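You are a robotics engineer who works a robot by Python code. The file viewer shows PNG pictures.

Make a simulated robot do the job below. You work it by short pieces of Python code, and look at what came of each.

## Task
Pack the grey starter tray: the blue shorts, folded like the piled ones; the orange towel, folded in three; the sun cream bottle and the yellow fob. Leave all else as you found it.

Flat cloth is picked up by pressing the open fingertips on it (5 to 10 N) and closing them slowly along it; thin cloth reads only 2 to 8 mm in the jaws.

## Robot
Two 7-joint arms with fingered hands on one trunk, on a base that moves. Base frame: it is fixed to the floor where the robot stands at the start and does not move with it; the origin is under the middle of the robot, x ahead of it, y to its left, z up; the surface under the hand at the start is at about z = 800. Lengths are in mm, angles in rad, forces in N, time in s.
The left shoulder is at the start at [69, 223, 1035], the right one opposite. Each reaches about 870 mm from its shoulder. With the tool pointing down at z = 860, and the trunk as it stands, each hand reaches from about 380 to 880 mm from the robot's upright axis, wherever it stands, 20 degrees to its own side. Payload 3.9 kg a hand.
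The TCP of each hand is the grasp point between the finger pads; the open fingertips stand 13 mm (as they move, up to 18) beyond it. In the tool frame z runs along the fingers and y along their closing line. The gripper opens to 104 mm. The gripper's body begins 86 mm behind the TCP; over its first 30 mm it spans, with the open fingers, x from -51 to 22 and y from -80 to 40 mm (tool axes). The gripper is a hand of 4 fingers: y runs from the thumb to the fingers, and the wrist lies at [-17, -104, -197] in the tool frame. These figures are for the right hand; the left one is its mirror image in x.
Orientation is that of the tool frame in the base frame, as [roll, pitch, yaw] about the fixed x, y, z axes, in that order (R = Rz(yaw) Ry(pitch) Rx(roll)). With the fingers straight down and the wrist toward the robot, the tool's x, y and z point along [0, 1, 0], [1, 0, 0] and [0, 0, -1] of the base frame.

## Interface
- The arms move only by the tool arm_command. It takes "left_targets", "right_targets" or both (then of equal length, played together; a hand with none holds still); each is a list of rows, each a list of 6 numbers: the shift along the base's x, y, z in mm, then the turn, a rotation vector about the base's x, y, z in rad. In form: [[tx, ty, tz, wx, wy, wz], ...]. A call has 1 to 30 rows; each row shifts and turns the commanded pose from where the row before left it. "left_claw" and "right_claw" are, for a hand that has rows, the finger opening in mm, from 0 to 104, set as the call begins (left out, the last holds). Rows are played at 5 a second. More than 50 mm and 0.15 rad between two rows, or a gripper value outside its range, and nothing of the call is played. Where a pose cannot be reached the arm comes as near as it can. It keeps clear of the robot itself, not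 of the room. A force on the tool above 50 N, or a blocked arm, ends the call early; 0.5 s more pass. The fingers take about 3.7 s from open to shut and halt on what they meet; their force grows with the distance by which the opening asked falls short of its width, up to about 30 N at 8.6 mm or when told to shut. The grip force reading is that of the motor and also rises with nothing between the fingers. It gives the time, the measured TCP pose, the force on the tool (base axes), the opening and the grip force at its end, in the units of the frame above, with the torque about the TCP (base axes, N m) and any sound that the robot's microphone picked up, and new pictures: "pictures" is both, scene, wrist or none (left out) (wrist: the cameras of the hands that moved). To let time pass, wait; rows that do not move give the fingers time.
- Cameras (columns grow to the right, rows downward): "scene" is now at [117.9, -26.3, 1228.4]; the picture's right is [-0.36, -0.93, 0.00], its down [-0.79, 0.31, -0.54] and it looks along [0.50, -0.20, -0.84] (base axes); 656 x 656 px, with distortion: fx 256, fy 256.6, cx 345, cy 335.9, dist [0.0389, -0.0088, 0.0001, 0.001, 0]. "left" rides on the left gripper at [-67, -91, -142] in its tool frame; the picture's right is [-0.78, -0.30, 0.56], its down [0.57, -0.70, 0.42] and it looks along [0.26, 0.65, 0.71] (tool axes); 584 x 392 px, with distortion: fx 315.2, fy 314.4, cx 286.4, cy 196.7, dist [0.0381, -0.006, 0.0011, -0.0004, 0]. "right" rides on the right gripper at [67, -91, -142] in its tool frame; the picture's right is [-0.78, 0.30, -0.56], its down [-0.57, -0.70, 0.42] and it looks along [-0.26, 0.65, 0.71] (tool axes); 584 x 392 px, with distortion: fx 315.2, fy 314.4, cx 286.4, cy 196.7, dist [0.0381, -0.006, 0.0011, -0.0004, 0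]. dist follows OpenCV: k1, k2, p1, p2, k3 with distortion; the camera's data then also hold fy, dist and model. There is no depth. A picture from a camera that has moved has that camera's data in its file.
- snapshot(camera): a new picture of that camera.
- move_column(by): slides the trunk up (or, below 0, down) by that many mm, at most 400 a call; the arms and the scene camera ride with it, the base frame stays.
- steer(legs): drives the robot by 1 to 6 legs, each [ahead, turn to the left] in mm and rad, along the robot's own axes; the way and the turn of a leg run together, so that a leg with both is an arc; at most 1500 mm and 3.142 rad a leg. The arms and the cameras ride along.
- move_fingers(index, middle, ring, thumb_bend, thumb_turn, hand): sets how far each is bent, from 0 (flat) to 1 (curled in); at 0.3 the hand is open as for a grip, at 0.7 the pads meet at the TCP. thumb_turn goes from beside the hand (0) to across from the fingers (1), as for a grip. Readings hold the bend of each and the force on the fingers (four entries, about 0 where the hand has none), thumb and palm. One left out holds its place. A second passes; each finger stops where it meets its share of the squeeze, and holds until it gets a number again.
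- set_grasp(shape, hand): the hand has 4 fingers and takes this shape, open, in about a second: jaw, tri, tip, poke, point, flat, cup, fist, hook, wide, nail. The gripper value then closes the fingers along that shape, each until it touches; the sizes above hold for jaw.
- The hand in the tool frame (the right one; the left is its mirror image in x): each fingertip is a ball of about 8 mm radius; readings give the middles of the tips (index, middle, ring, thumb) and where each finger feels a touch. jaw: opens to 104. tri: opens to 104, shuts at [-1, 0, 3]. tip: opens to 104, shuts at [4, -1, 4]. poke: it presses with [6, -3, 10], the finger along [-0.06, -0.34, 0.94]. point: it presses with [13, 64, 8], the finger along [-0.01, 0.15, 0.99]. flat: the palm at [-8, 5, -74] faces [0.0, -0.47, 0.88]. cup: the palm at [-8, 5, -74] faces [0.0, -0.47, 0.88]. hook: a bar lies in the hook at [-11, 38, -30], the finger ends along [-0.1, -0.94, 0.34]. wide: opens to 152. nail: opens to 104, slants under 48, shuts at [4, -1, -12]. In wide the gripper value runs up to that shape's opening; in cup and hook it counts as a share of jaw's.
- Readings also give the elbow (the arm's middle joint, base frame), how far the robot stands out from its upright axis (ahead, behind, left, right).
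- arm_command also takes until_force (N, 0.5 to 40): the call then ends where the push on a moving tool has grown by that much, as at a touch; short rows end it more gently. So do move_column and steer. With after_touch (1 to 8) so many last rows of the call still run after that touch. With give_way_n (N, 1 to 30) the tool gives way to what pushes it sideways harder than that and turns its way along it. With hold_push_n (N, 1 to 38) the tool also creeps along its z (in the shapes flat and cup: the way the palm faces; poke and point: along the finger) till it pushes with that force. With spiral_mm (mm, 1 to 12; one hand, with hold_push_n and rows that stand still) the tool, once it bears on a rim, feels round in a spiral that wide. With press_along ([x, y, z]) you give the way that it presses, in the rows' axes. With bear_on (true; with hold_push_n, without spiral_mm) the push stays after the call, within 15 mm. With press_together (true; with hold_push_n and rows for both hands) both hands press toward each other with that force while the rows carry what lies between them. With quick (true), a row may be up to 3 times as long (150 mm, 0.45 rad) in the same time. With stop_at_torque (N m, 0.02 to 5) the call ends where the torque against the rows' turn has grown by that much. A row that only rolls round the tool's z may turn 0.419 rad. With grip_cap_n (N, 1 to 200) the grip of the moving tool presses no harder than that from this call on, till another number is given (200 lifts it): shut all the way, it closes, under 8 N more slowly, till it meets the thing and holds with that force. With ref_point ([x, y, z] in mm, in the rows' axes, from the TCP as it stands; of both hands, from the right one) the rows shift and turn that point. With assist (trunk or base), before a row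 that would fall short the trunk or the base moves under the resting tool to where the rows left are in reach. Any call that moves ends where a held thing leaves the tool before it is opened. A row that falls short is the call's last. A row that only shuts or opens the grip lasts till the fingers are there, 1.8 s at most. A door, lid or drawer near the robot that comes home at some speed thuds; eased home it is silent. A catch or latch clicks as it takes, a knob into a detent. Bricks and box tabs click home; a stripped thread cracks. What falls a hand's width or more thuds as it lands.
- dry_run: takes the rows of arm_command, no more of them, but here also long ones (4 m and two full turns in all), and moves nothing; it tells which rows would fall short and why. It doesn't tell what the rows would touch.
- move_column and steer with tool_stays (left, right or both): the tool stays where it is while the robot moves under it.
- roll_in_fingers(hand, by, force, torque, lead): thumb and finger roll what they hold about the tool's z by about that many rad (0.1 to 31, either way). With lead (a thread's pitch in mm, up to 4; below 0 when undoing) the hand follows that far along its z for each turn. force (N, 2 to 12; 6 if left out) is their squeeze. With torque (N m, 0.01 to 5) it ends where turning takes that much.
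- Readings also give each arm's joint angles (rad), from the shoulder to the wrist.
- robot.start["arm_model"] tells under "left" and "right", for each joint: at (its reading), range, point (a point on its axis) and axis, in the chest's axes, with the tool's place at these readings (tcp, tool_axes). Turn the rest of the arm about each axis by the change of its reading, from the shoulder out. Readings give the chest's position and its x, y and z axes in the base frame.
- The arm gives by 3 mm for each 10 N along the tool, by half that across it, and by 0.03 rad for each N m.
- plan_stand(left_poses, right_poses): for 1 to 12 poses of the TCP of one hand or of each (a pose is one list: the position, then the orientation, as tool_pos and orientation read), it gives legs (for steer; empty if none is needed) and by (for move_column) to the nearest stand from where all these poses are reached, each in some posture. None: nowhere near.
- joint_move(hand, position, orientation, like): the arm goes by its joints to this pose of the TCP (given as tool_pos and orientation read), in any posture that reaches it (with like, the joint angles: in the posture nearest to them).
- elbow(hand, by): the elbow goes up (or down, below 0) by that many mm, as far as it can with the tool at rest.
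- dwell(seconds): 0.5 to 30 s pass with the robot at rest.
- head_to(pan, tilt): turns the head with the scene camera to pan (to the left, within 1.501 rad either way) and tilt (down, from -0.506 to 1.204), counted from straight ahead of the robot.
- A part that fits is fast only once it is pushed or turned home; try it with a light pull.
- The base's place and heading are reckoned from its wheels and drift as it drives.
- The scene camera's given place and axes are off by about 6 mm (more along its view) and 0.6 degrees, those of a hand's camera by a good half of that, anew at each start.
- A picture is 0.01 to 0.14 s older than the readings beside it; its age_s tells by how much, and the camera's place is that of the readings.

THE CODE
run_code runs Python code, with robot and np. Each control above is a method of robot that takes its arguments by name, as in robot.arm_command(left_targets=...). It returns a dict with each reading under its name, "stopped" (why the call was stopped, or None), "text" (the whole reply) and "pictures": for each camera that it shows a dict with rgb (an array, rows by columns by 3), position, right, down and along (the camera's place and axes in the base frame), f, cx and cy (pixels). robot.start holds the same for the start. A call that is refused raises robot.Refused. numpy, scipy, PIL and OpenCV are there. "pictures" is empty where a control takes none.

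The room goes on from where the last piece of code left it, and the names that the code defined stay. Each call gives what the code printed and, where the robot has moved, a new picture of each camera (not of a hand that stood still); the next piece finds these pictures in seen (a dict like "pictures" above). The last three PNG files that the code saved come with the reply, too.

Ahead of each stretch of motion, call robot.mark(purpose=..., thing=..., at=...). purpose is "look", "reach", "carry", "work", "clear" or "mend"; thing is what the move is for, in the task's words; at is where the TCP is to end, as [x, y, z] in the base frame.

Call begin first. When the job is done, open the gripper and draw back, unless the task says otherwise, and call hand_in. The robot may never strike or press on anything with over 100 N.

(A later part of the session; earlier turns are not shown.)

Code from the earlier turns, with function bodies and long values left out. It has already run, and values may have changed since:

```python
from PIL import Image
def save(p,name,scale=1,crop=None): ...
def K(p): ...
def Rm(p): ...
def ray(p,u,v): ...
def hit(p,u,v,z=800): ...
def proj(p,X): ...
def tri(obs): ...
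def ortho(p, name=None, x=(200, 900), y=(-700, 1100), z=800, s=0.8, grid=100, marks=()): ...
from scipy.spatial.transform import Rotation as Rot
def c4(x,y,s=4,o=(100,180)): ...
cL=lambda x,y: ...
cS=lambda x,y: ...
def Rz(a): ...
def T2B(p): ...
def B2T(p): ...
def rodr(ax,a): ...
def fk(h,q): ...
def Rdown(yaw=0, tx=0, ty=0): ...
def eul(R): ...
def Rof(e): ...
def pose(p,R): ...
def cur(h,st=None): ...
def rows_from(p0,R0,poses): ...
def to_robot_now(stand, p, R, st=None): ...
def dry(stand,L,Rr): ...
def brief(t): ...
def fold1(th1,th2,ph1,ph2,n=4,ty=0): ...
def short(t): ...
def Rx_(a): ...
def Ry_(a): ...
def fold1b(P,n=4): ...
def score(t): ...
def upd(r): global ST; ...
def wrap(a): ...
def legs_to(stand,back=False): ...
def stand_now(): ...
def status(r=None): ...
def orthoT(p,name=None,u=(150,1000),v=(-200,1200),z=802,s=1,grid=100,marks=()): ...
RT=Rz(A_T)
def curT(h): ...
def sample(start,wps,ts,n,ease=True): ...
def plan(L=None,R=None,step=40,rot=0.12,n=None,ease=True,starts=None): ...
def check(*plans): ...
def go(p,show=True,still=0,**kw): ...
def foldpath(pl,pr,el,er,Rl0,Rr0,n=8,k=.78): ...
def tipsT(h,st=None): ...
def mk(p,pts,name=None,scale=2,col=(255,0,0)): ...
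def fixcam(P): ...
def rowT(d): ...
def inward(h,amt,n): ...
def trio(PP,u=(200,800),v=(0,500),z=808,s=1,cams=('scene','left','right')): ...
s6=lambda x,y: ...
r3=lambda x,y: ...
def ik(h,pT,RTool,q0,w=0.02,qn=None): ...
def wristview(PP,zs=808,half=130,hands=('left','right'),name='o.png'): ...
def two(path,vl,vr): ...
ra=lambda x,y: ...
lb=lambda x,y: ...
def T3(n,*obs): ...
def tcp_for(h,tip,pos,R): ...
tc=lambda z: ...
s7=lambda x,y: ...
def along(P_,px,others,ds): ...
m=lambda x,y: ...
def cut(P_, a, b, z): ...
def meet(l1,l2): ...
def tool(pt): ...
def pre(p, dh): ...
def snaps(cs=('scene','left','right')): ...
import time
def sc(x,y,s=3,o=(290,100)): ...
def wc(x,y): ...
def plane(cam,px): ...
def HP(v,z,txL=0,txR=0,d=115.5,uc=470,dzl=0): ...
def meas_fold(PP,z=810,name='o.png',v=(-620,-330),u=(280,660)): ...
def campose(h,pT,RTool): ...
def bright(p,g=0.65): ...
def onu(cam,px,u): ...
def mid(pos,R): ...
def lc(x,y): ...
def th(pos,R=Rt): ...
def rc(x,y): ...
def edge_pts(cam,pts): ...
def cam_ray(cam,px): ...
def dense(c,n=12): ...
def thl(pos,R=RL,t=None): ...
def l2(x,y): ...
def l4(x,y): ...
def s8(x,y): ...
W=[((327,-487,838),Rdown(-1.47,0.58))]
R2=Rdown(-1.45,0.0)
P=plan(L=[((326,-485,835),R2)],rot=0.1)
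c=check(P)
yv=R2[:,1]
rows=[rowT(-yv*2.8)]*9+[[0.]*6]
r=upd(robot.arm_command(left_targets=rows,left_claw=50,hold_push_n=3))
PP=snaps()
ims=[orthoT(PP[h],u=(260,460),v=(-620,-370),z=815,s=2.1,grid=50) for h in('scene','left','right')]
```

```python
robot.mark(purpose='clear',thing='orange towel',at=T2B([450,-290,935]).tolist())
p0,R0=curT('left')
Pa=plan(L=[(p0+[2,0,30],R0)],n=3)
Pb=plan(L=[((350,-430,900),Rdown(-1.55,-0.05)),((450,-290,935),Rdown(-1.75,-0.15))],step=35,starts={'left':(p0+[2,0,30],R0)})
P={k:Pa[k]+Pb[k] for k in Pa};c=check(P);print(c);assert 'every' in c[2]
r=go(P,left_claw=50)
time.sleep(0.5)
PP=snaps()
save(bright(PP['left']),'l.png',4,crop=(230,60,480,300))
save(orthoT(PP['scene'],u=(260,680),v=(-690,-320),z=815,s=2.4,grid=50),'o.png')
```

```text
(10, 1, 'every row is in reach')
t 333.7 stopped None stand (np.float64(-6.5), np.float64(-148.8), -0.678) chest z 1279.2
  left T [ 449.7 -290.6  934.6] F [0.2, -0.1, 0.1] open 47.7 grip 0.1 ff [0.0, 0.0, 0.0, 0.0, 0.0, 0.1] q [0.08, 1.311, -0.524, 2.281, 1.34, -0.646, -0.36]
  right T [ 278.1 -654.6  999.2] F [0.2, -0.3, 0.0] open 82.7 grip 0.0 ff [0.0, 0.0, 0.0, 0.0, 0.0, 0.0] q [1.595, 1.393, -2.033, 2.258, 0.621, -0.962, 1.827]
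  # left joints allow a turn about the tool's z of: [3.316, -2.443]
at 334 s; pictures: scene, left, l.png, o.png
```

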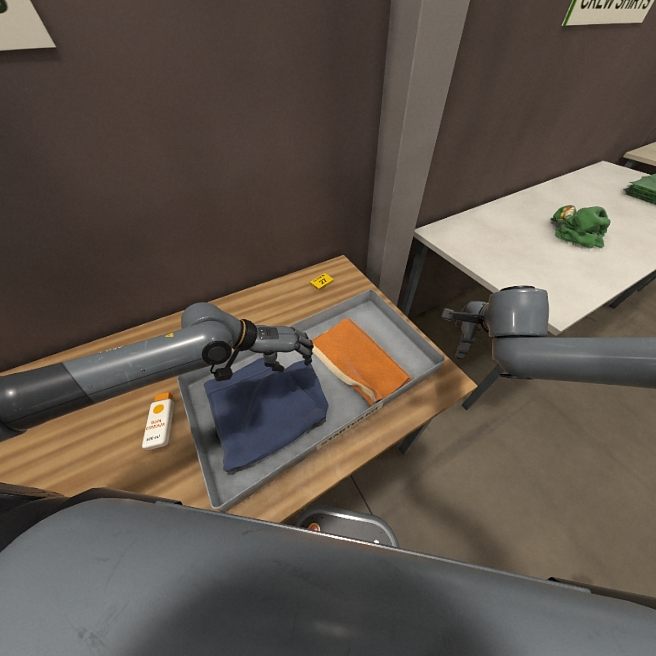

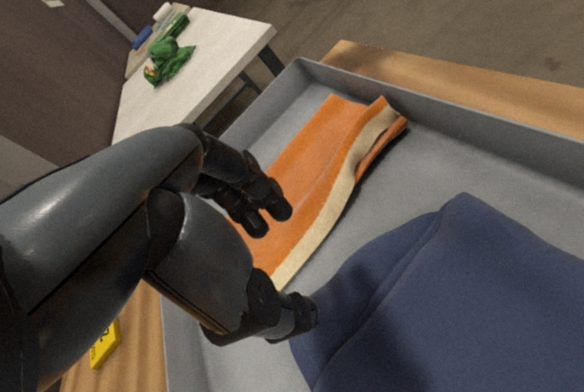

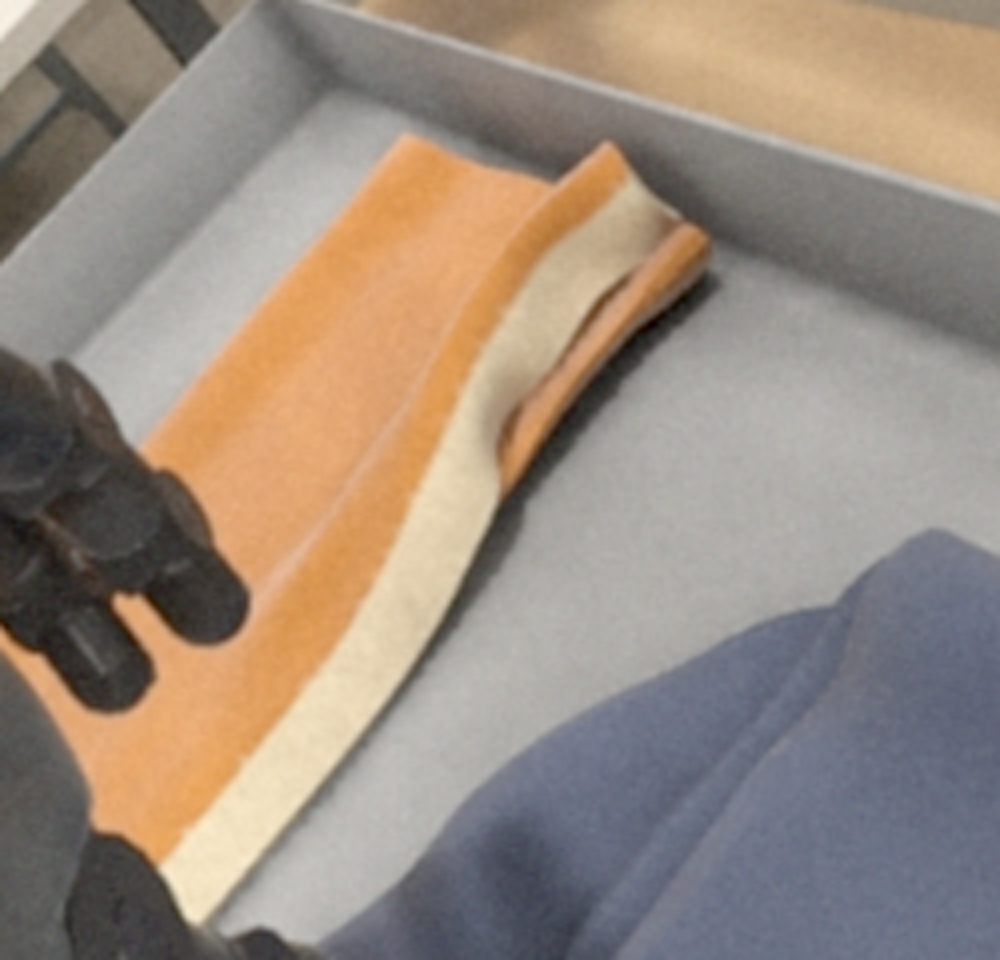

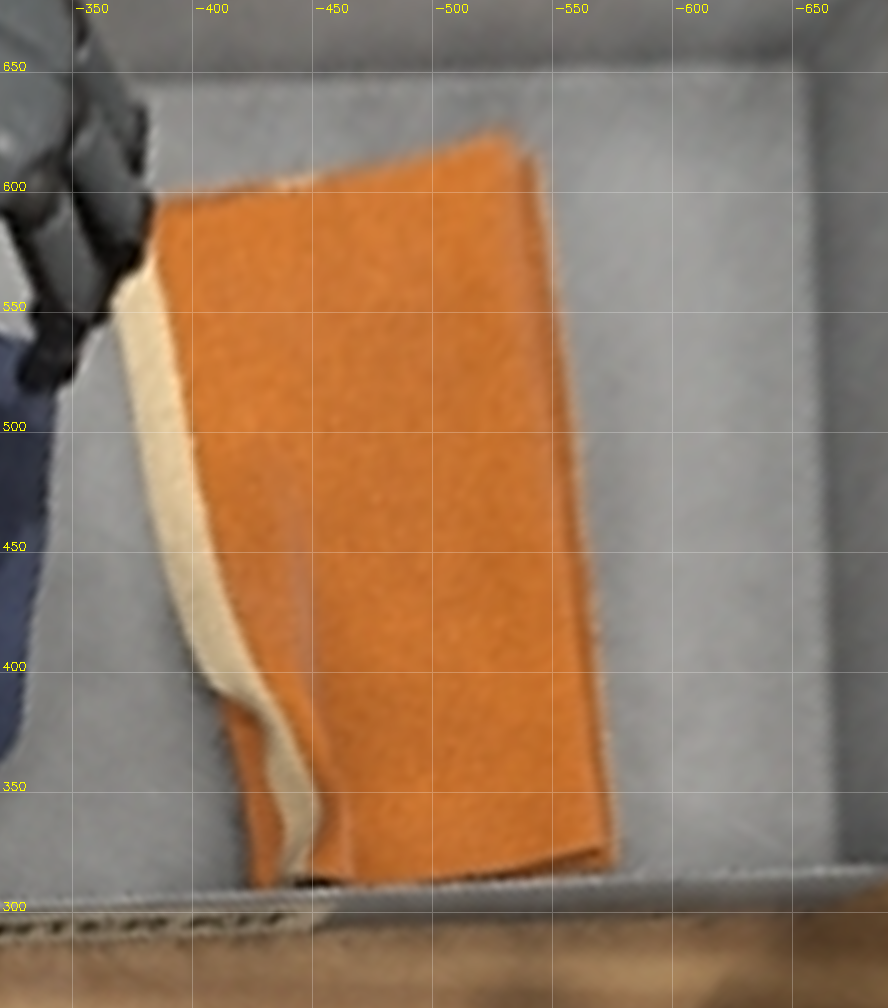

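```python
Lc,S=PP['left'],PP['scene']
save(bright(S,0.8),'s.png',10,crop=(330,340,430,420))
def l4(x,y): return ((x+.5)/4-.5+230,(y+.5)/4-.5+60)
for u in(296,300,304): print(u,'ridge end',onu(Lc,l4(610,142),u),'foot',onu(Lc,l4(682,220),u),'loop top',onu(Lc,l4(695,225),u),'loop front',onu(Lc,l4(712,255),u),'floor shadow',onu(Lc,l4(718,275),u))
print('fold2 corner',[onu(Lc,l4(408,135),u) for u in (312,318)])
save(orthoT(Lc,u=(260,560),v=(-620,-350),z=835,s=3,grid=25),'o.png')
```

```text
296 ridge end [ 296.  -444.6  855.2] foot [ 296.  -428.2  833.1] loop top [ 296.  -422.7  833.7] loop front [ 296.  -422.   822.5] floor shadow [ 296.  -424.5  813.3]
300 ridge end [ 300.  -434.3  862.9] foot [ 300.  -418.5  841.6] loop top [ 300.  -413.2  842.1] loop front [ 300.  -412.6  831.4] floor shadow [ 300.  -415.   822.5]
304 ridge end [ 304.  -424.   870.5] foot [ 304.  -408.8  850.1] loop top [ 304.  -403.7  850.6] loop front [ 304.  -403.1  840.3] floor shadow [ 304.  -405.4  831.8]
fold2 corner [array([ 312. , -549.1,  837. ]), array([ 318. , -524.1,  851.7])]
at 334 s; pictures: s.png, o.png
```

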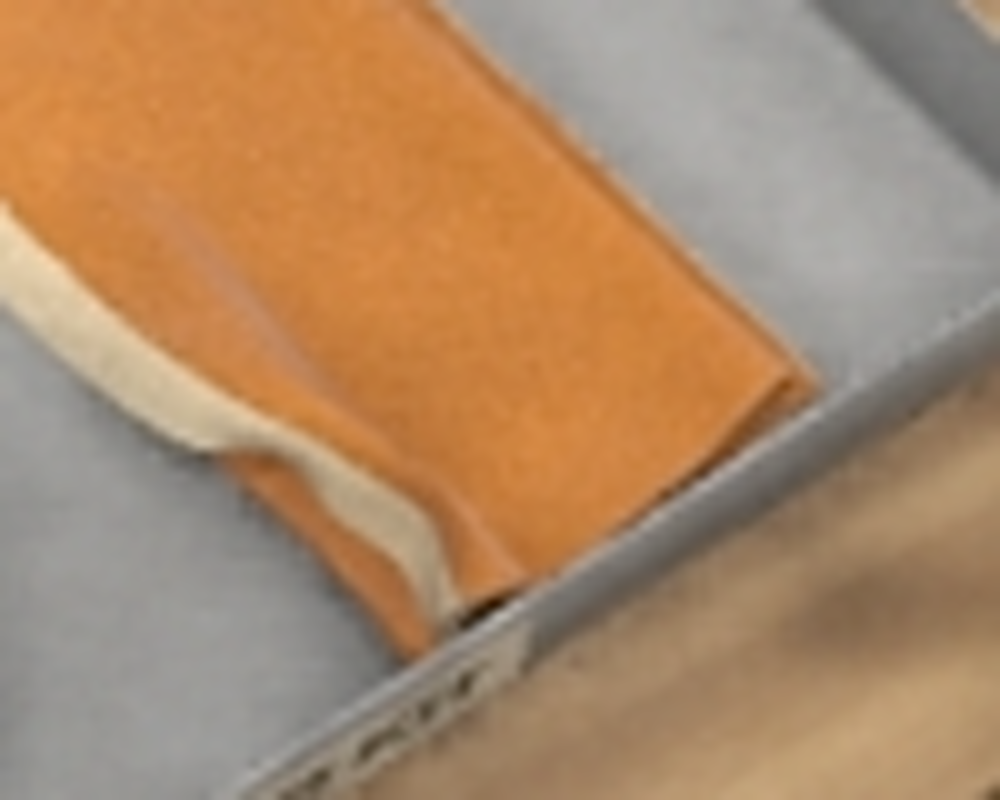

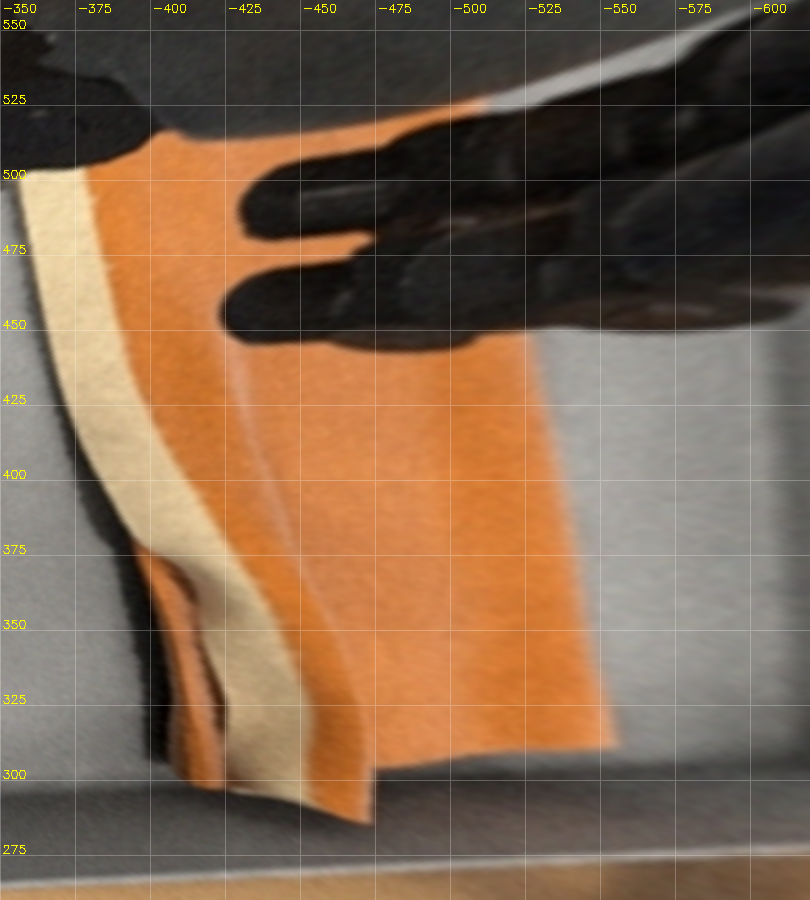

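```python
YB=-1.81
Wp=((545,78,895),Rdown(YB,-0.12))
P=plan(L=[((510,-110,945),Rdown(-1.78,-0.14)),Wp],step=42)
Pd=plan(L=[((541,68,814),Rdown(YB,-0.12))],starts={'left':Wp})
Pc=plan(L=[((541,70,900),Rdown(YB,-0.12)),((545,-250,930),Rdown(-1.65,-0.12)),((545,-597,900),Rdown(-1.5,-0.12)),((545,-597,817),Rdown(-1.5,-0.12))],starts={'left':((541,68,814),Rdown(YB,-0.12))})
print(check(P,Pd,Pc));assert 'every' in check(P)[2]
robot.mark(purpose='reach',thing='sun cream bottle',at=T2B([541,68,814]).tolist())
r=go(P,left_claw=64)
PP=snaps()
save(bright(PP['left'],0.8),'l.png',2)
Image.fromarray(np.hstack([orthoT(PP[h],u=(450,660),v=(-40,140),z=828,s=3.6,grid=25,marks=tipsT('left')) for h in('scene','left')])).save('o.png')
```

```text
(42, 2, 'every row is in reach')
t 336.2 stopped None stand (np.float64(-6.5), np.float64(-148.8), -0.678) chest z 1280.3
  left T [545.4  79.  895.6] F [0.1, -0.2, 0.0] open 63.3 grip 0.0 ff [0.1, 0.1, 0.1, 0.1, 0.0, 0.0] q [-0.763, 1.269, 0.393, 1.646, 2.199, -1.225, -1.686]
  right T [ 278.  -654.4  999.3] F [0.2, -0.4, 0.0] open 82.7 grip 0.0 ff [0.0, 0.1, 0.1, 0.0, 0.0, 0.0] q [1.593, 1.389, -2.035, 2.257, 0.618, -0.96, 1.831]
  # left joints allow a turn about the tool's z of: [1.92, -1.047]
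at 336 s; pictures: scene, left, l.png, o.png
```

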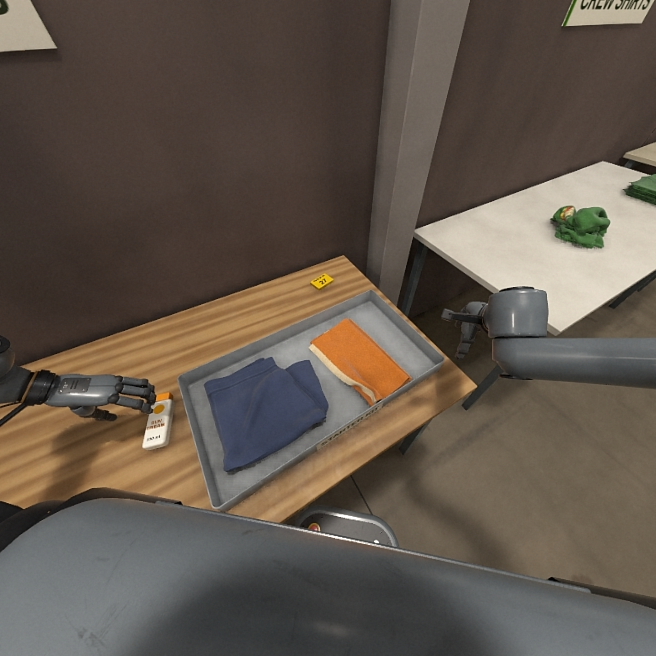

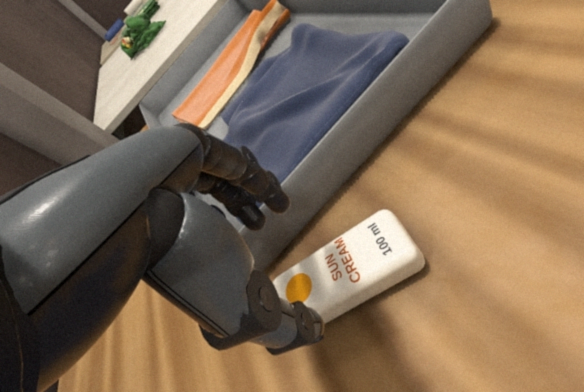

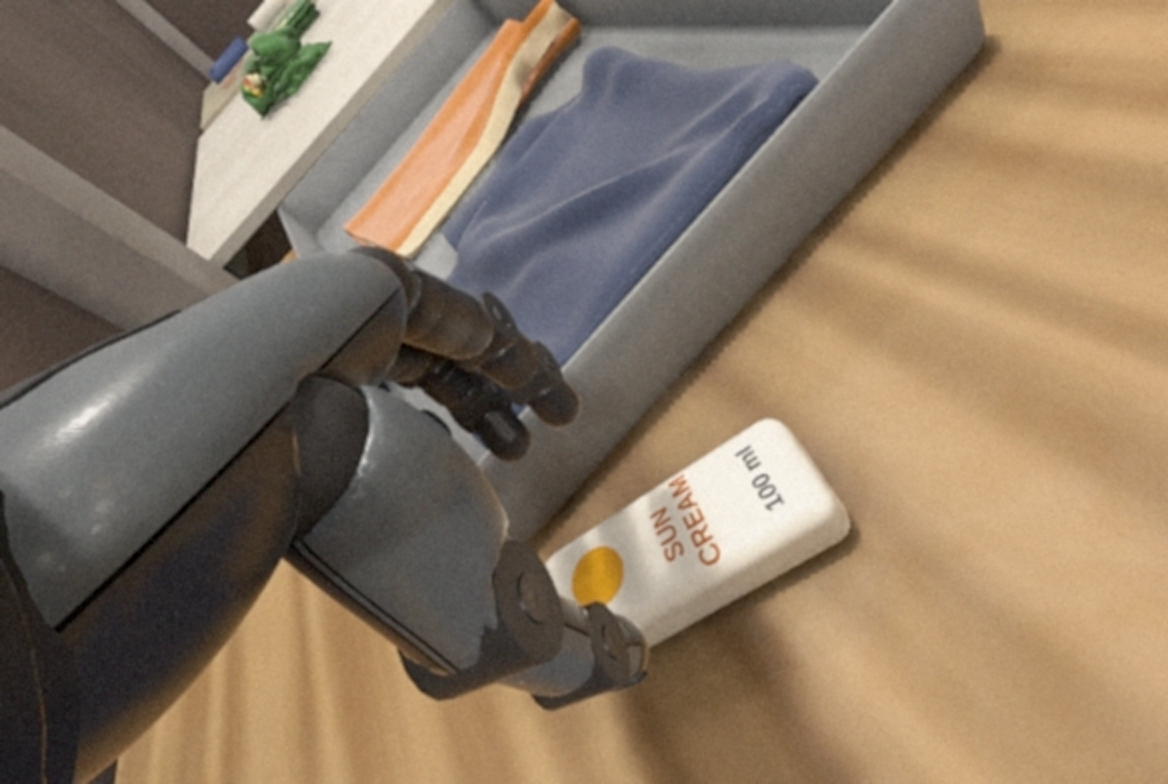

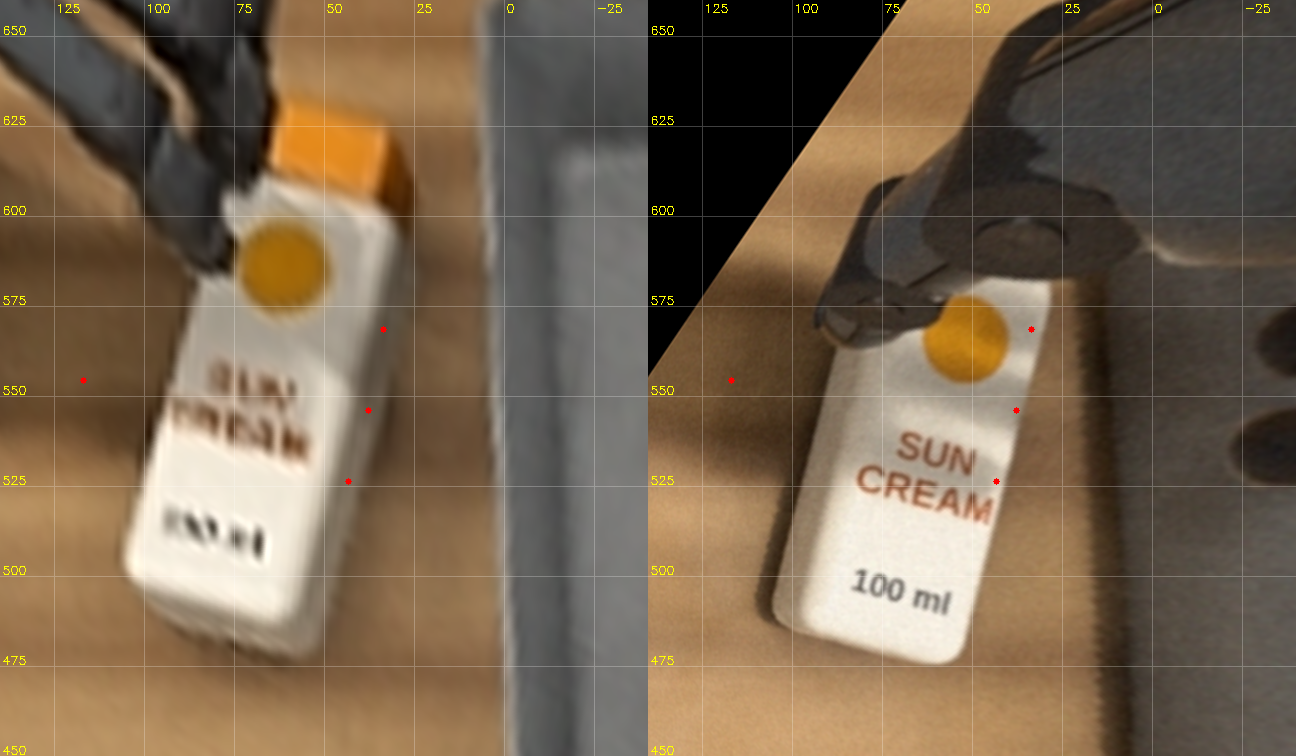

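```python
Rb=Rdown(-1.81,-0.08)
P=plan(L=[((532,68,858),Rb),((529,66,818),Rb)],step=18);c=check(P);print(c);assert 'every' in c[2]
robot.mark(purpose='reach',thing='sun cream bottle',at=T2B([529,66,818]).tolist())
r=go(P,until_force=6)
if not r['stopped']:
    r=upd(robot.arm_command(left_targets=[[0.]*6]*5,left_claw=0,grip_cap_n=14));status(r)
PP=snaps();print(tipsT('left'))
save(bright(PP['left'],0.8),'l.png',2)
```

```text
(5, 1, 'every row is in reach')
t 339.8 stopped None stand (np.float64(-6.5), np.float64(-148.8), -0.678) chest z 1279.5
  left T [529.   65.2 817. ] F [0.2, -0.2, 0.0] open 63.3 grip 0.1 ff [0.0, 0.0, 0.0, 0.1, 0.1, 0.0] q [-0.616, 1.196, 0.15, 1.607, 2.075, -1.107, -1.716]
  right T [ 278.2 -654.4  999.3] F [0.2, -0.3, -0.1] open 82.7 grip 0.0 ff [0.0, 0.0, 0.0, 0.0, 0.0, 0.0] q [1.595, 1.391, -2.033, 2.258, 0.621, -0.96, 1.829]
  # left joints allow a turn about the tool's z of: [2.094, -1.571]
t 341.8 stopped None stand (np.float64(-6.5), np.float64(-148.8), -0.678) chest z 1279.5
  left T [528.8  65.2 817.1] F [-0.1, -0.3, 0.1] open 43.9 grip 13.9 ff [7.7, 4.2, 1.9, 0.0, 13.6, 0.0] q [-0.618, 1.196, 0.15, 1.609, 2.073, -1.107, -1.714]
  right T [ 278.1 -654.4  999.4] F [0.3, -0.3, 0.1] open 82.7 grip 0.0 ff [0.1, 0.1, 0.0, 0.0, 0.0, 0.0] q [1.595, 1.391, -2.033, 2.258, 0.621, -0.96, 1.829]
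  # left joints allow a turn about the tool's z of: [2.094, -1.571]
[[513.1  38.9 815.1]
 [532.6  33.8 815.4]
 [552.4  28.3 819.1]
 [536.4  96.1 811.3]]
at 342 s; pictures: scene, left, l.png
```

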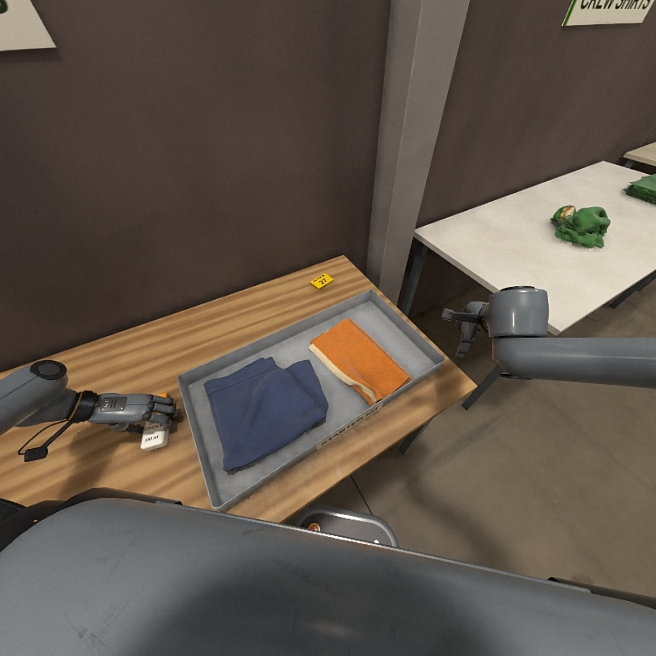

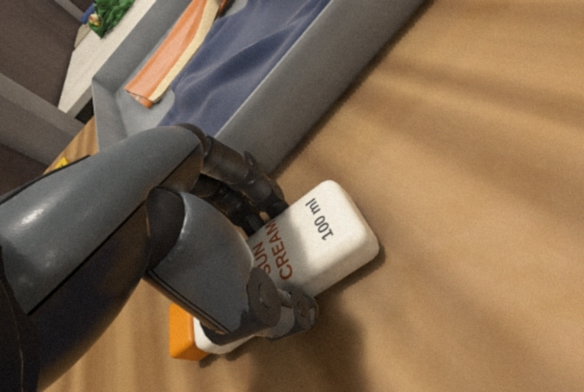

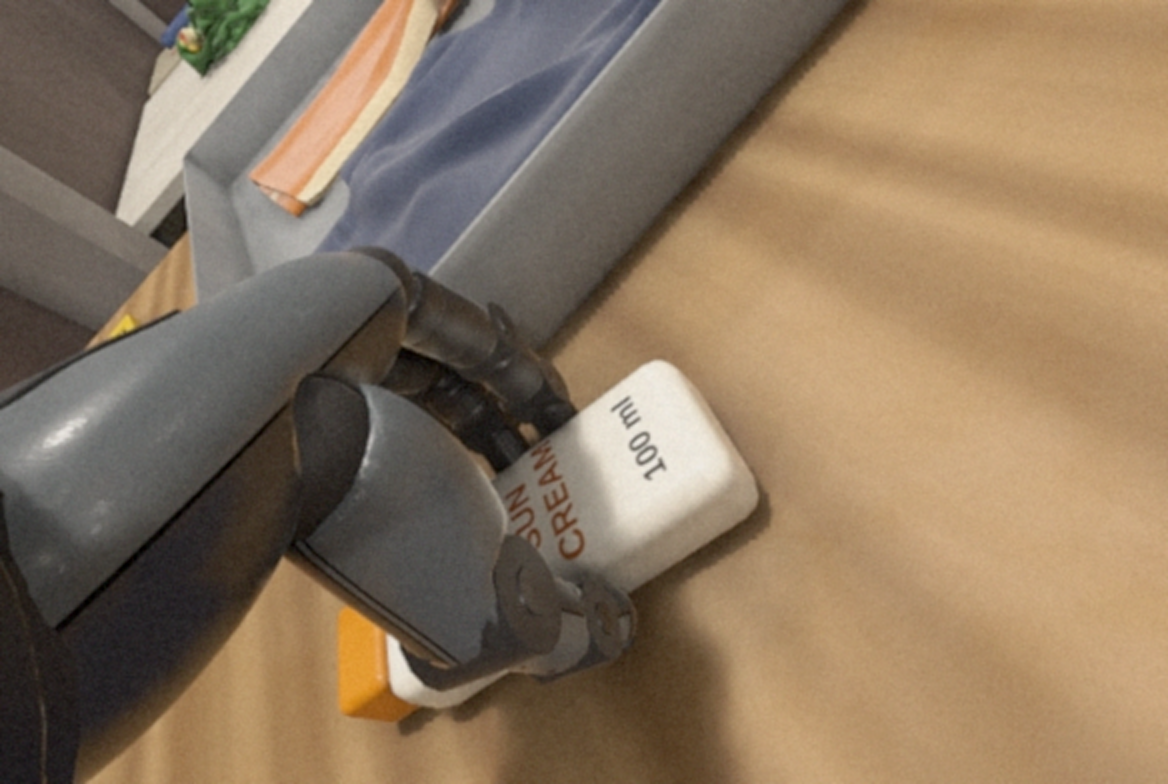

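```python
Rc_=Rdown(-1.51,-0.08)
p0,R0=curT('left')
W=[((530,70,870),R0),((532,30,915),Rdown(-1.79,-0.08)),((535,-280,935),Rdown(-1.65,-0.08)),((535,-560,915),Rdown(-1.52,-0.08)),((535,-598,880),Rc_)]
P=plan(L=W,step=36);c=check(P);print(c);assert 'every' in c[2]
robot.mark(purpose='carry',thing='sun cream bottle',at=T2B([535,-599,820]).tolist())
r=go(P)
PP=snaps();print(tipsT('left'))
save(bright(PP['left'],0.8),'l.png',2)
Image.fromarray(np.hstack([orthoT(PP[h],u=(430,690),v=(-710,-500),z=z,s=2.4,grid=25,marks=tipsT('left')) for h,z in(('left',802),('left',857),('right',803))])).save('o.png')
```

```text
(22, 1, 'every row is in reach')
t 346.7 stopped None stand (np.float64(-6.5), np.float64(-148.8), -0.678) chest z 1278.1
  left T [ 535.1 -598.5  880.8] F [0.1, -0.4, -1.1] open 43.9 grip 14.5 ff [7.6, 4.0, 1.9, 0.0, 13.6, 0.1] q [0.93, 0.337, -0.929, 1.031, 1.03, -0.742, -0.129]
  right T [ 278.1 -655.1  999. ] F [0.1, -0.7, -0.1] open 82.7 grip 0.1 ff [0.1, 0.0, 0.0, 0.0, 0.1, 0.0] q [1.6, 1.393, -2.037, 2.26, 0.625, -0.962, 1.827]
  # left joints allow a turn about the tool's z of: [0.349, -1.745]
[[ 528.  -628.2  878.7]
 [ 548.2 -626.8  878.7]
 [ 568.7 -626.4  882.5]
 [ 532.8 -566.7  875.1]]
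at 347 s; pictures: scene, left, l.png, o.png
```

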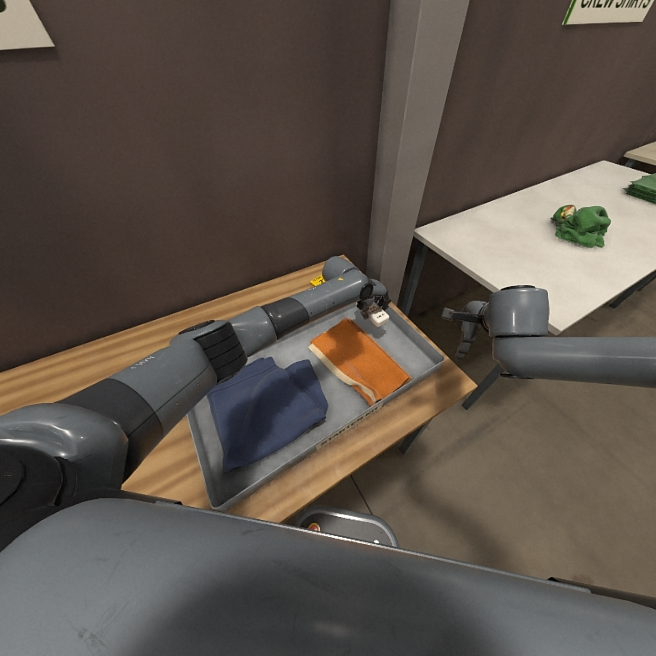

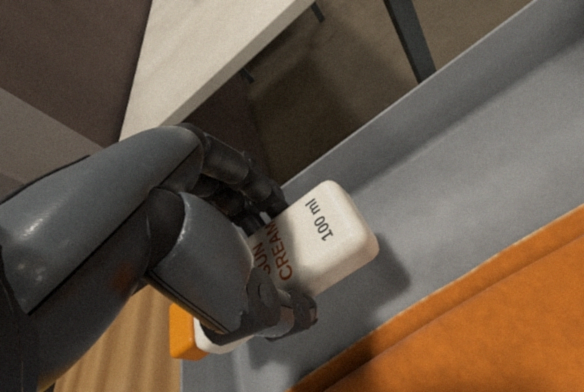

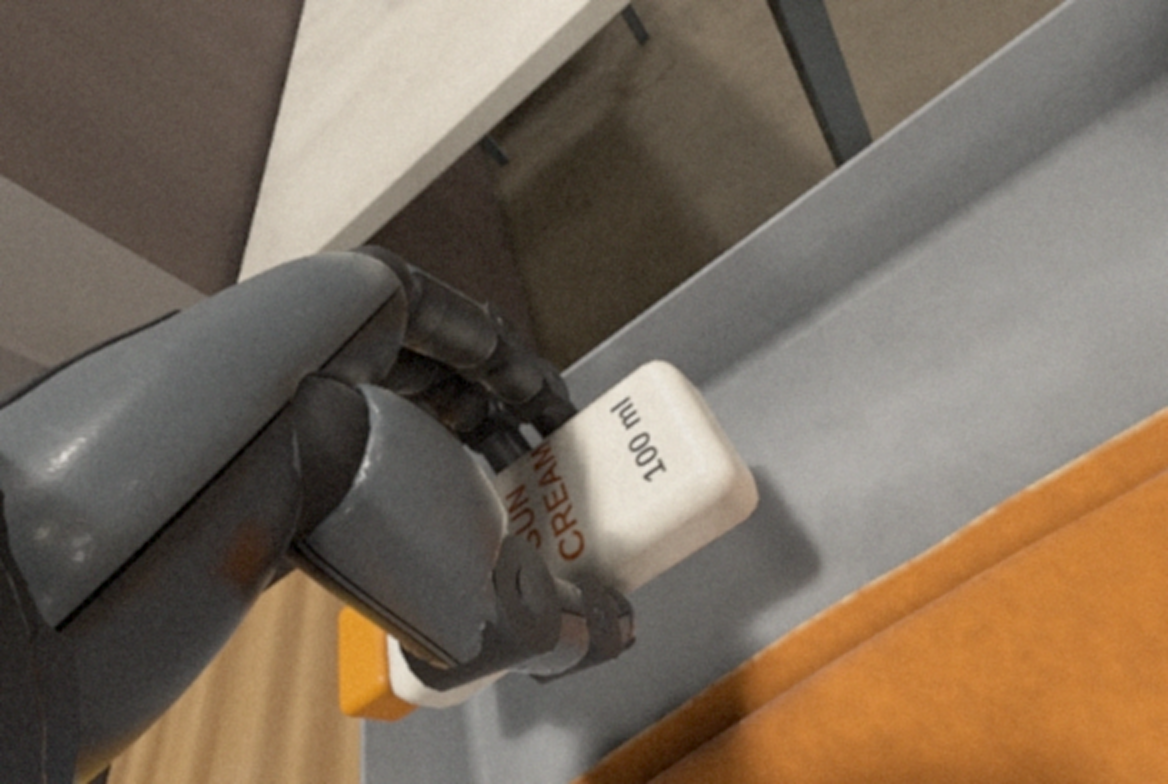

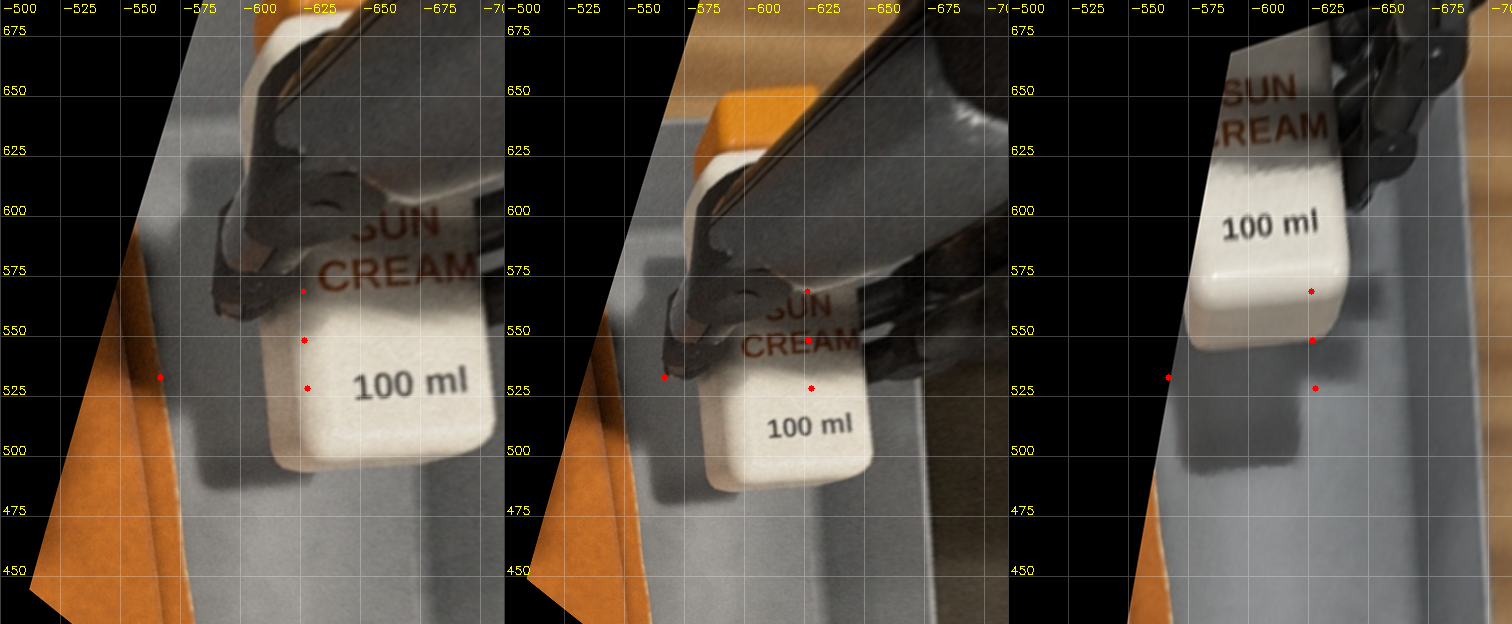

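```python
P=plan(L=[((532,-602,832),Rc_)],step=14)
r=go(P,show=False);print(r['stopped'],r['left_force'])
r=upd(robot.arm_command(left_targets=[rowT([0,0,-3])]*6,until_force=2.0));print(r['stopped'],r['left_force'],curT('left')[0])
assert r['stopped']
robot.mark(purpose='clear',thing='sun cream bottle',at=T2B([530,-598,900]).tolist())
r=upd(robot.arm_command(left_targets=[[0.]*6]*4,left_claw=58));status(r)
p0,R0=curT('left')
r=go(plan(L=[(p0+[0,1,40],R0),(p0+[-8,12,85],R0)],step=22))
PP=snaps()
save(bright(PP['left'],0.8),'l.png',2)
save(orthoT(PP['scene'],u=(740,900),v=(-640,-460),z=813,s=5,grid=25),'o.png')
```

```text
None [0.3, -0.1, -1.2]
stopped in row 6 (left hand): the force on the tool changed by as much as was asked; the commanded pose now lies on the row's line, as far along as the tool got [0.2, -0.4, -0.7] [ 532.5 -602.   820.2]
t 351.2 stopped None stand (np.float64(-6.5), np.float64(-148.8), -0.678) chest z 1278.2
  left T [ 532.2 -601.1  819.8] F [0.1, -0.3, 0.2] open 58.3 grip 0.1 ff [0.0, 0.1, 0.0, 0.0, 0.0, 0.0] q [0.937, 0.199, -0.944, 0.761, 1.119, -0.607, -0.314]
  right T [ 278.1 -654.6  999.3] F [0.2, -0.3, -0.1] open 82.7 grip 0.0 ff [0.0, 0.1, 0.0, 0.1, 0.0, 0.1] q [1.6, 1.393, -2.037, 2.26, 0.625, -0.96, 1.827]
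  # left joints allow a turn about the tool's z of: [0.0, 0.0]
t 352.6 stopped None stand (np.float64(-6.5), np.float64(-148.8), -0.678) chest z 1278.2
  left T [ 524.5 -588.9  904.4] F [0.3, -0.1, -0.3] open 58.3 grip 0.1 ff [0.1, 0.0, 0.0, 0.0, 0.1, 0.0] q [0.881, 0.398, -0.897, 1.201, 0.951, -0.806, -0.049]
  right T [ 278.1 -654.9  999.1] F [0.2, -0.4, 0.1] open 82.7 grip 0.1 ff [0.1, 0.0, 0.1, 0.1, 0.0, 0.1] q [1.6, 1.393, -2.037, 2.26, 0.625, -0.96, 1.827]
  # left joints allow a turn about the tool's z of: [0.698, -1.92]
at 353 s; pictures: scene, left, l.png, o.png
```

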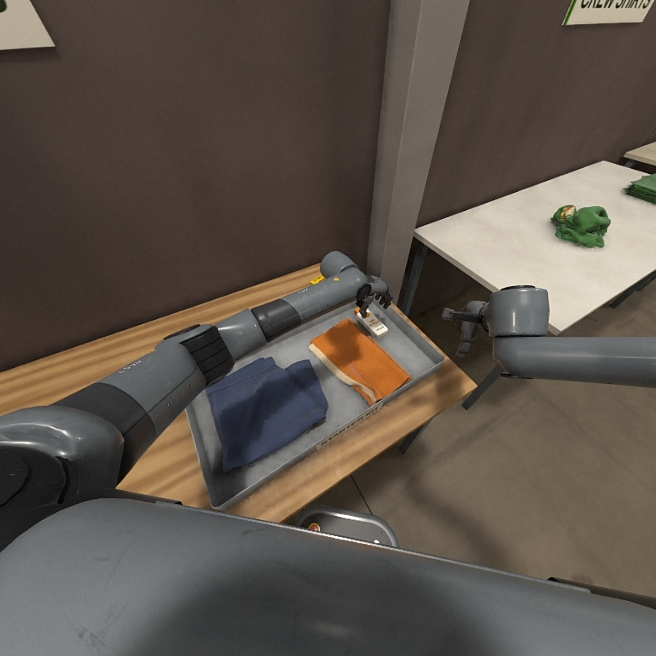

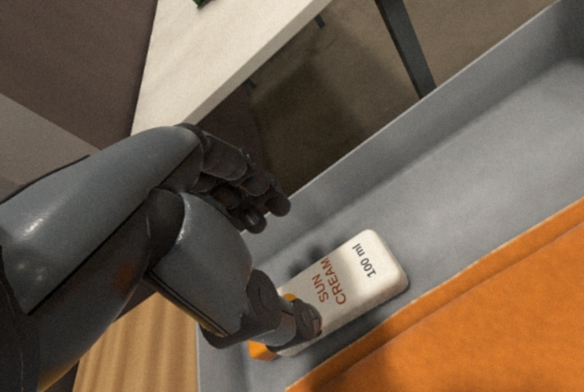

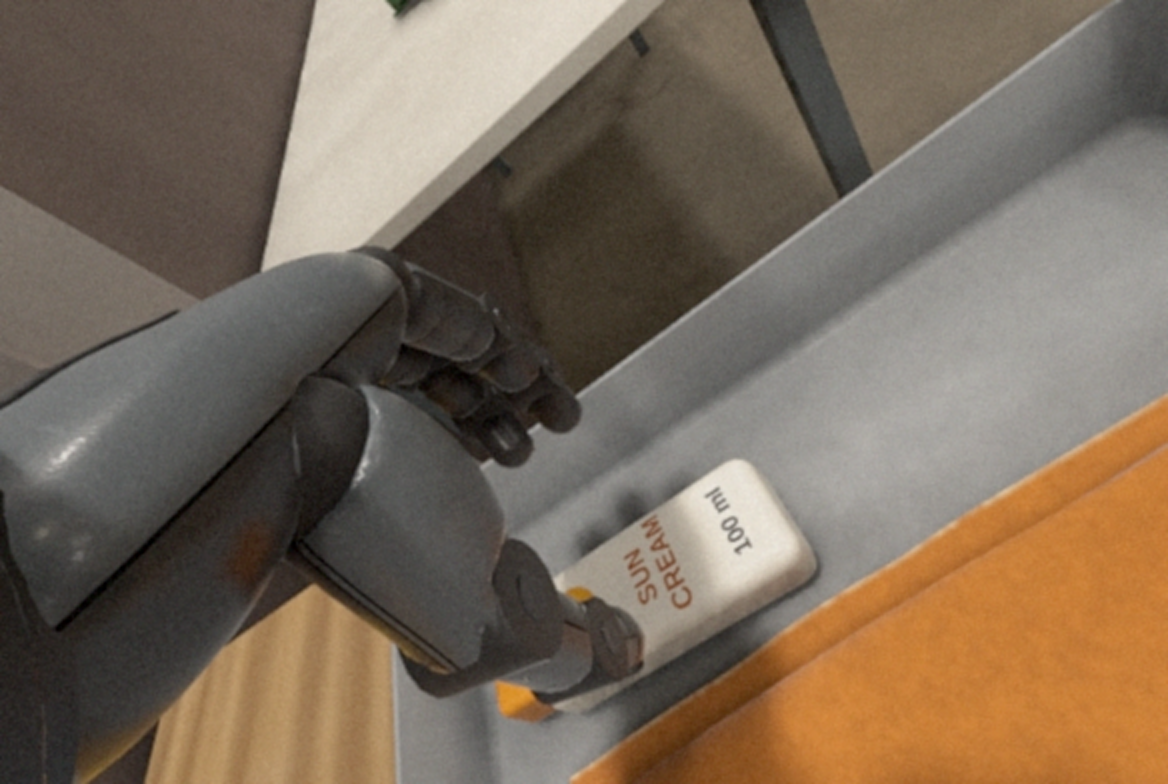

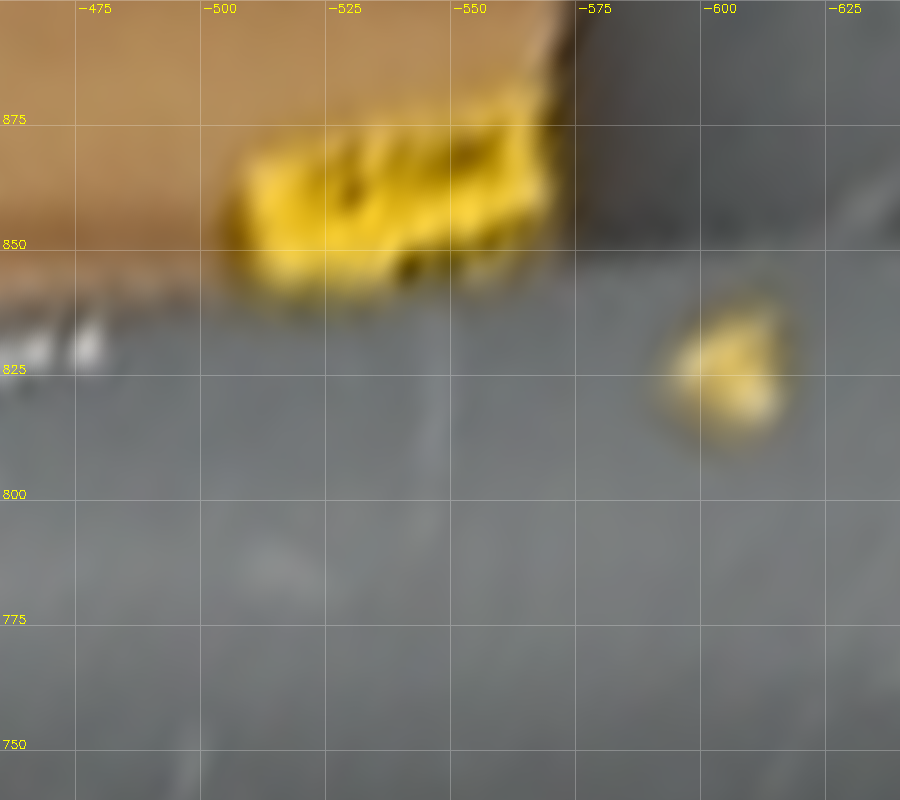

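```python
FOB=(832,-543)
for stand in [(-6.5,-149,0.45),(-6.5,-149,0.6),(-6.5,-149,0.75),(15,-330,0.1),(15,-330,0.25),(15,-280,0.3)]:
  for dz in (120,200):
    Rw=[((700,-480,930),Rdown(0.15,-0.1)),((FOB[0],FOB[1],870),Rdown(0.2,-0.05)),((FOB[0],FOB[1],812),Rdown(0.2,-0.05)),((FOB[0]-10,FOB[1],890),Rdown(0.2,-0.05)),((400,-615,900),Rdown(0.06,-0.05)),((400,-615,815),Rdown(0.06,-0.05))]
    Rw=[(np.array(p,float)+[0,0,dz],R) for p,R in Rw]
    print(stand,dz,short(dry(stand,None,Rw)['text']))
def pose6(p,R): return list(map(float,T2B(p)))+list(map(float,Rot.from_matrix(RT@R).as_euler('xyz')))
try:
    r=robot.plan_stand(right_poses=[pose6((FOB[0],FOB[1],812),Rdown(0.2,-0.05)),pose6((400,-615,815),Rdown(0.06,-0.05))]);print(r['text'])
except Exception as e: print(e)
```

```text
(-6.5, -149, 0.45) 120 OK
(-6.5, -149, 0.45) 200 OK
(-6.5, -149, 0.6) 120 OK
(-6.5, -149, 0.6) 200 OK
(-6.5, -149, 0.75) 120 OK
(-6.5, -149, 0.75) 200 OK
(15, -330, 0.1) 120 right : row 5 (row 5: joint 2, 4 at its end ; short by 20.0 mm
(15, -330, 0.1) 200 right : row 5, 6 (row 5: joint 4, 6 at its end ; short by 75.0 mm
(15, -330, 0.25) 120 right : row 5, 6 (row 5: joint 2, 4 at its end ; short by 42.0 mm
(15, -330, 0.25) 200 right : row 5, 6 (row 5: joint 4, 6 at its end ; short by 107.0 mm
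(15, -280, 0.3) 120 right : row 5 (row 5: joint 2 at its end ; short by 46.0 mm
(15, -280, 0.3) 200 right : row 5, 6 (row 5: joint 4, 6 at its end ; short by 100.0 mm
legs: [[0.0, 0.321], [237.2, 0.0], [0.0, 0.202]]
by: -100.0
at 353 s; pictures: scene
```

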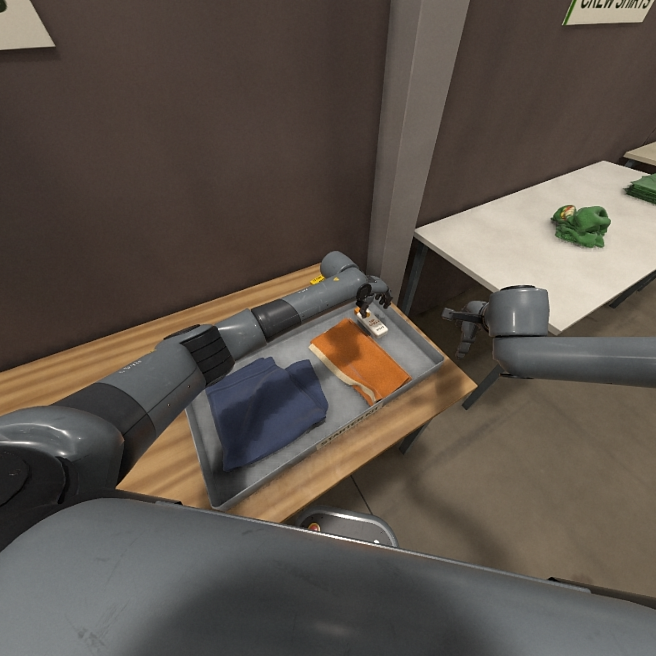

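```python
S0=np.array(stand_now(),float)
def relp(x,y,z): return Rz(S0[2])@np.array([x,y,z],float)+[S0[0],S0[1],0]
Lr=(relp(430,270,1120),Rdown(S0[2]-0.3,-0.2))
Lw=[((505,-500,975),Rdown(-1.4,-0.12)),Lr]
pr,Rr=curT('right')
Rw=[(relp(545,-250,1025),Rdown(S0[2]-0.25,0)),(relp(560,-330,1085),Rdown(S0[2]-0.28,-0.05))]
P=plan(L=Lw,R=Rw,step=40);c=check(P);print(c);assert 'every' in c[2]
robot.mark(purpose='clear',thing='sun cream bottle',at=T2B(Lr[0]).tolist())
r=go(P,show=False,right_claw=74)
robot.mark(purpose='reach',thing='yellow fob',at=T2B([FOB[0],FOB[1],812]).tolist())
r=upd(robot.steer(legs=[[0,1.15]]));print(r['stopped'])
r=upd(robot.move_column(by=-130));status(r)
r=upd(robot.head_to(pan=-0.85,tilt=0.8))
PP=snaps()
save(orthoT(PP['scene'],u=(200,920),v=(-740,60),z=810,s=1.3,grid=100),'o.png')
```

```text
(12, 1, "left hand : row 11, 12 (row 11: the arm would meet the robot's body; short by 30.0 mm and 0.035 rad; another posture of the arm reaches the last pose)")
Traceback (most recent call last):
  File "code139", line 7, in <module>
    P=plan(L=Lw,R=Rw,step=40);c=check(P);print(c);assert 'every' in c[2]
                                                         ^^^^^^^^^^^^^^^
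AssertionError
at 353 s; pictures: scene
```

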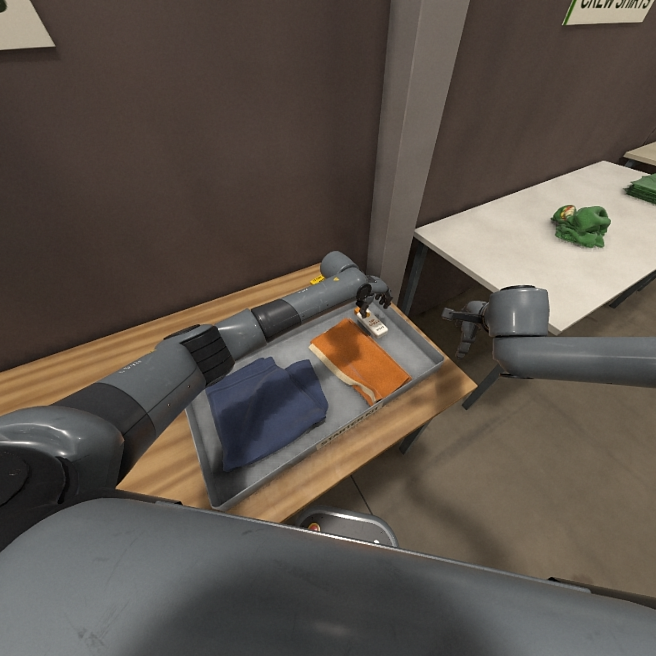

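```python
for Lr in [(relp(520,250,1070),Rdown(S0[2]-0.55,-0.15)),(relp(560,240,1070),Rdown(S0[2]-0.6,-0.1))]:
    Lw=[((520,-500,975),Rdown(-1.42,-0.1)),Lr]
    P=plan(L=Lw,R=Rw,step=36);c=check(P);print(c)
    if 'every' in c[2]: break
assert 'every' in c[2]
robot.mark(purpose='clear',thing='sun cream bottle',at=T2B(Lr[0]).tolist())
r=go(P,show=False,right_claw=74)
robot.mark(purpose='reach',thing='yellow fob',at=T2B([FOB[0],FOB[1],812]).tolist())
r=upd(robot.steer(legs=[[0,1.15]]));print(r['stopped'])
r=upd(robot.move_column(by=-130));status(r)
r=upd(robot.head_to(pan=-0.85,tilt=0.8))
PP=snaps()
save(orthoT(PP['scene'],u=(200,920),v=(-740,60),z=810,s=1.3,grid=100),'o.png')
```

```text
(10, 1, 'every row is in reach')
None
t 361.2 stopped None stand (np.float64(-5.1), np.float64(-147.7), 0.438) chest z 1148.4
  left T [356.3 301.8 941.1] F [0.2, 0.1, 0.3] open 58.3 grip 0.0 ff [0.0, 0.1, 0.1, 0.1, 0.1, 0.0] q [0.04, 1.319, -0.108, 2.306, 1.147, -0.911, 0.265]
  right T [ 640.3 -204.8  955.8] F [0.3, 0.1, 0.1] open 74.3 grip 0.0 ff [0.0, 0.1, 0.1, 0.1, 0.0, 0.1] q [1.684, 1.721, -1.957, 2.25, 0.845, -0.906, 1.473]
at 363 s; pictures: scene, right, left, o.png
```

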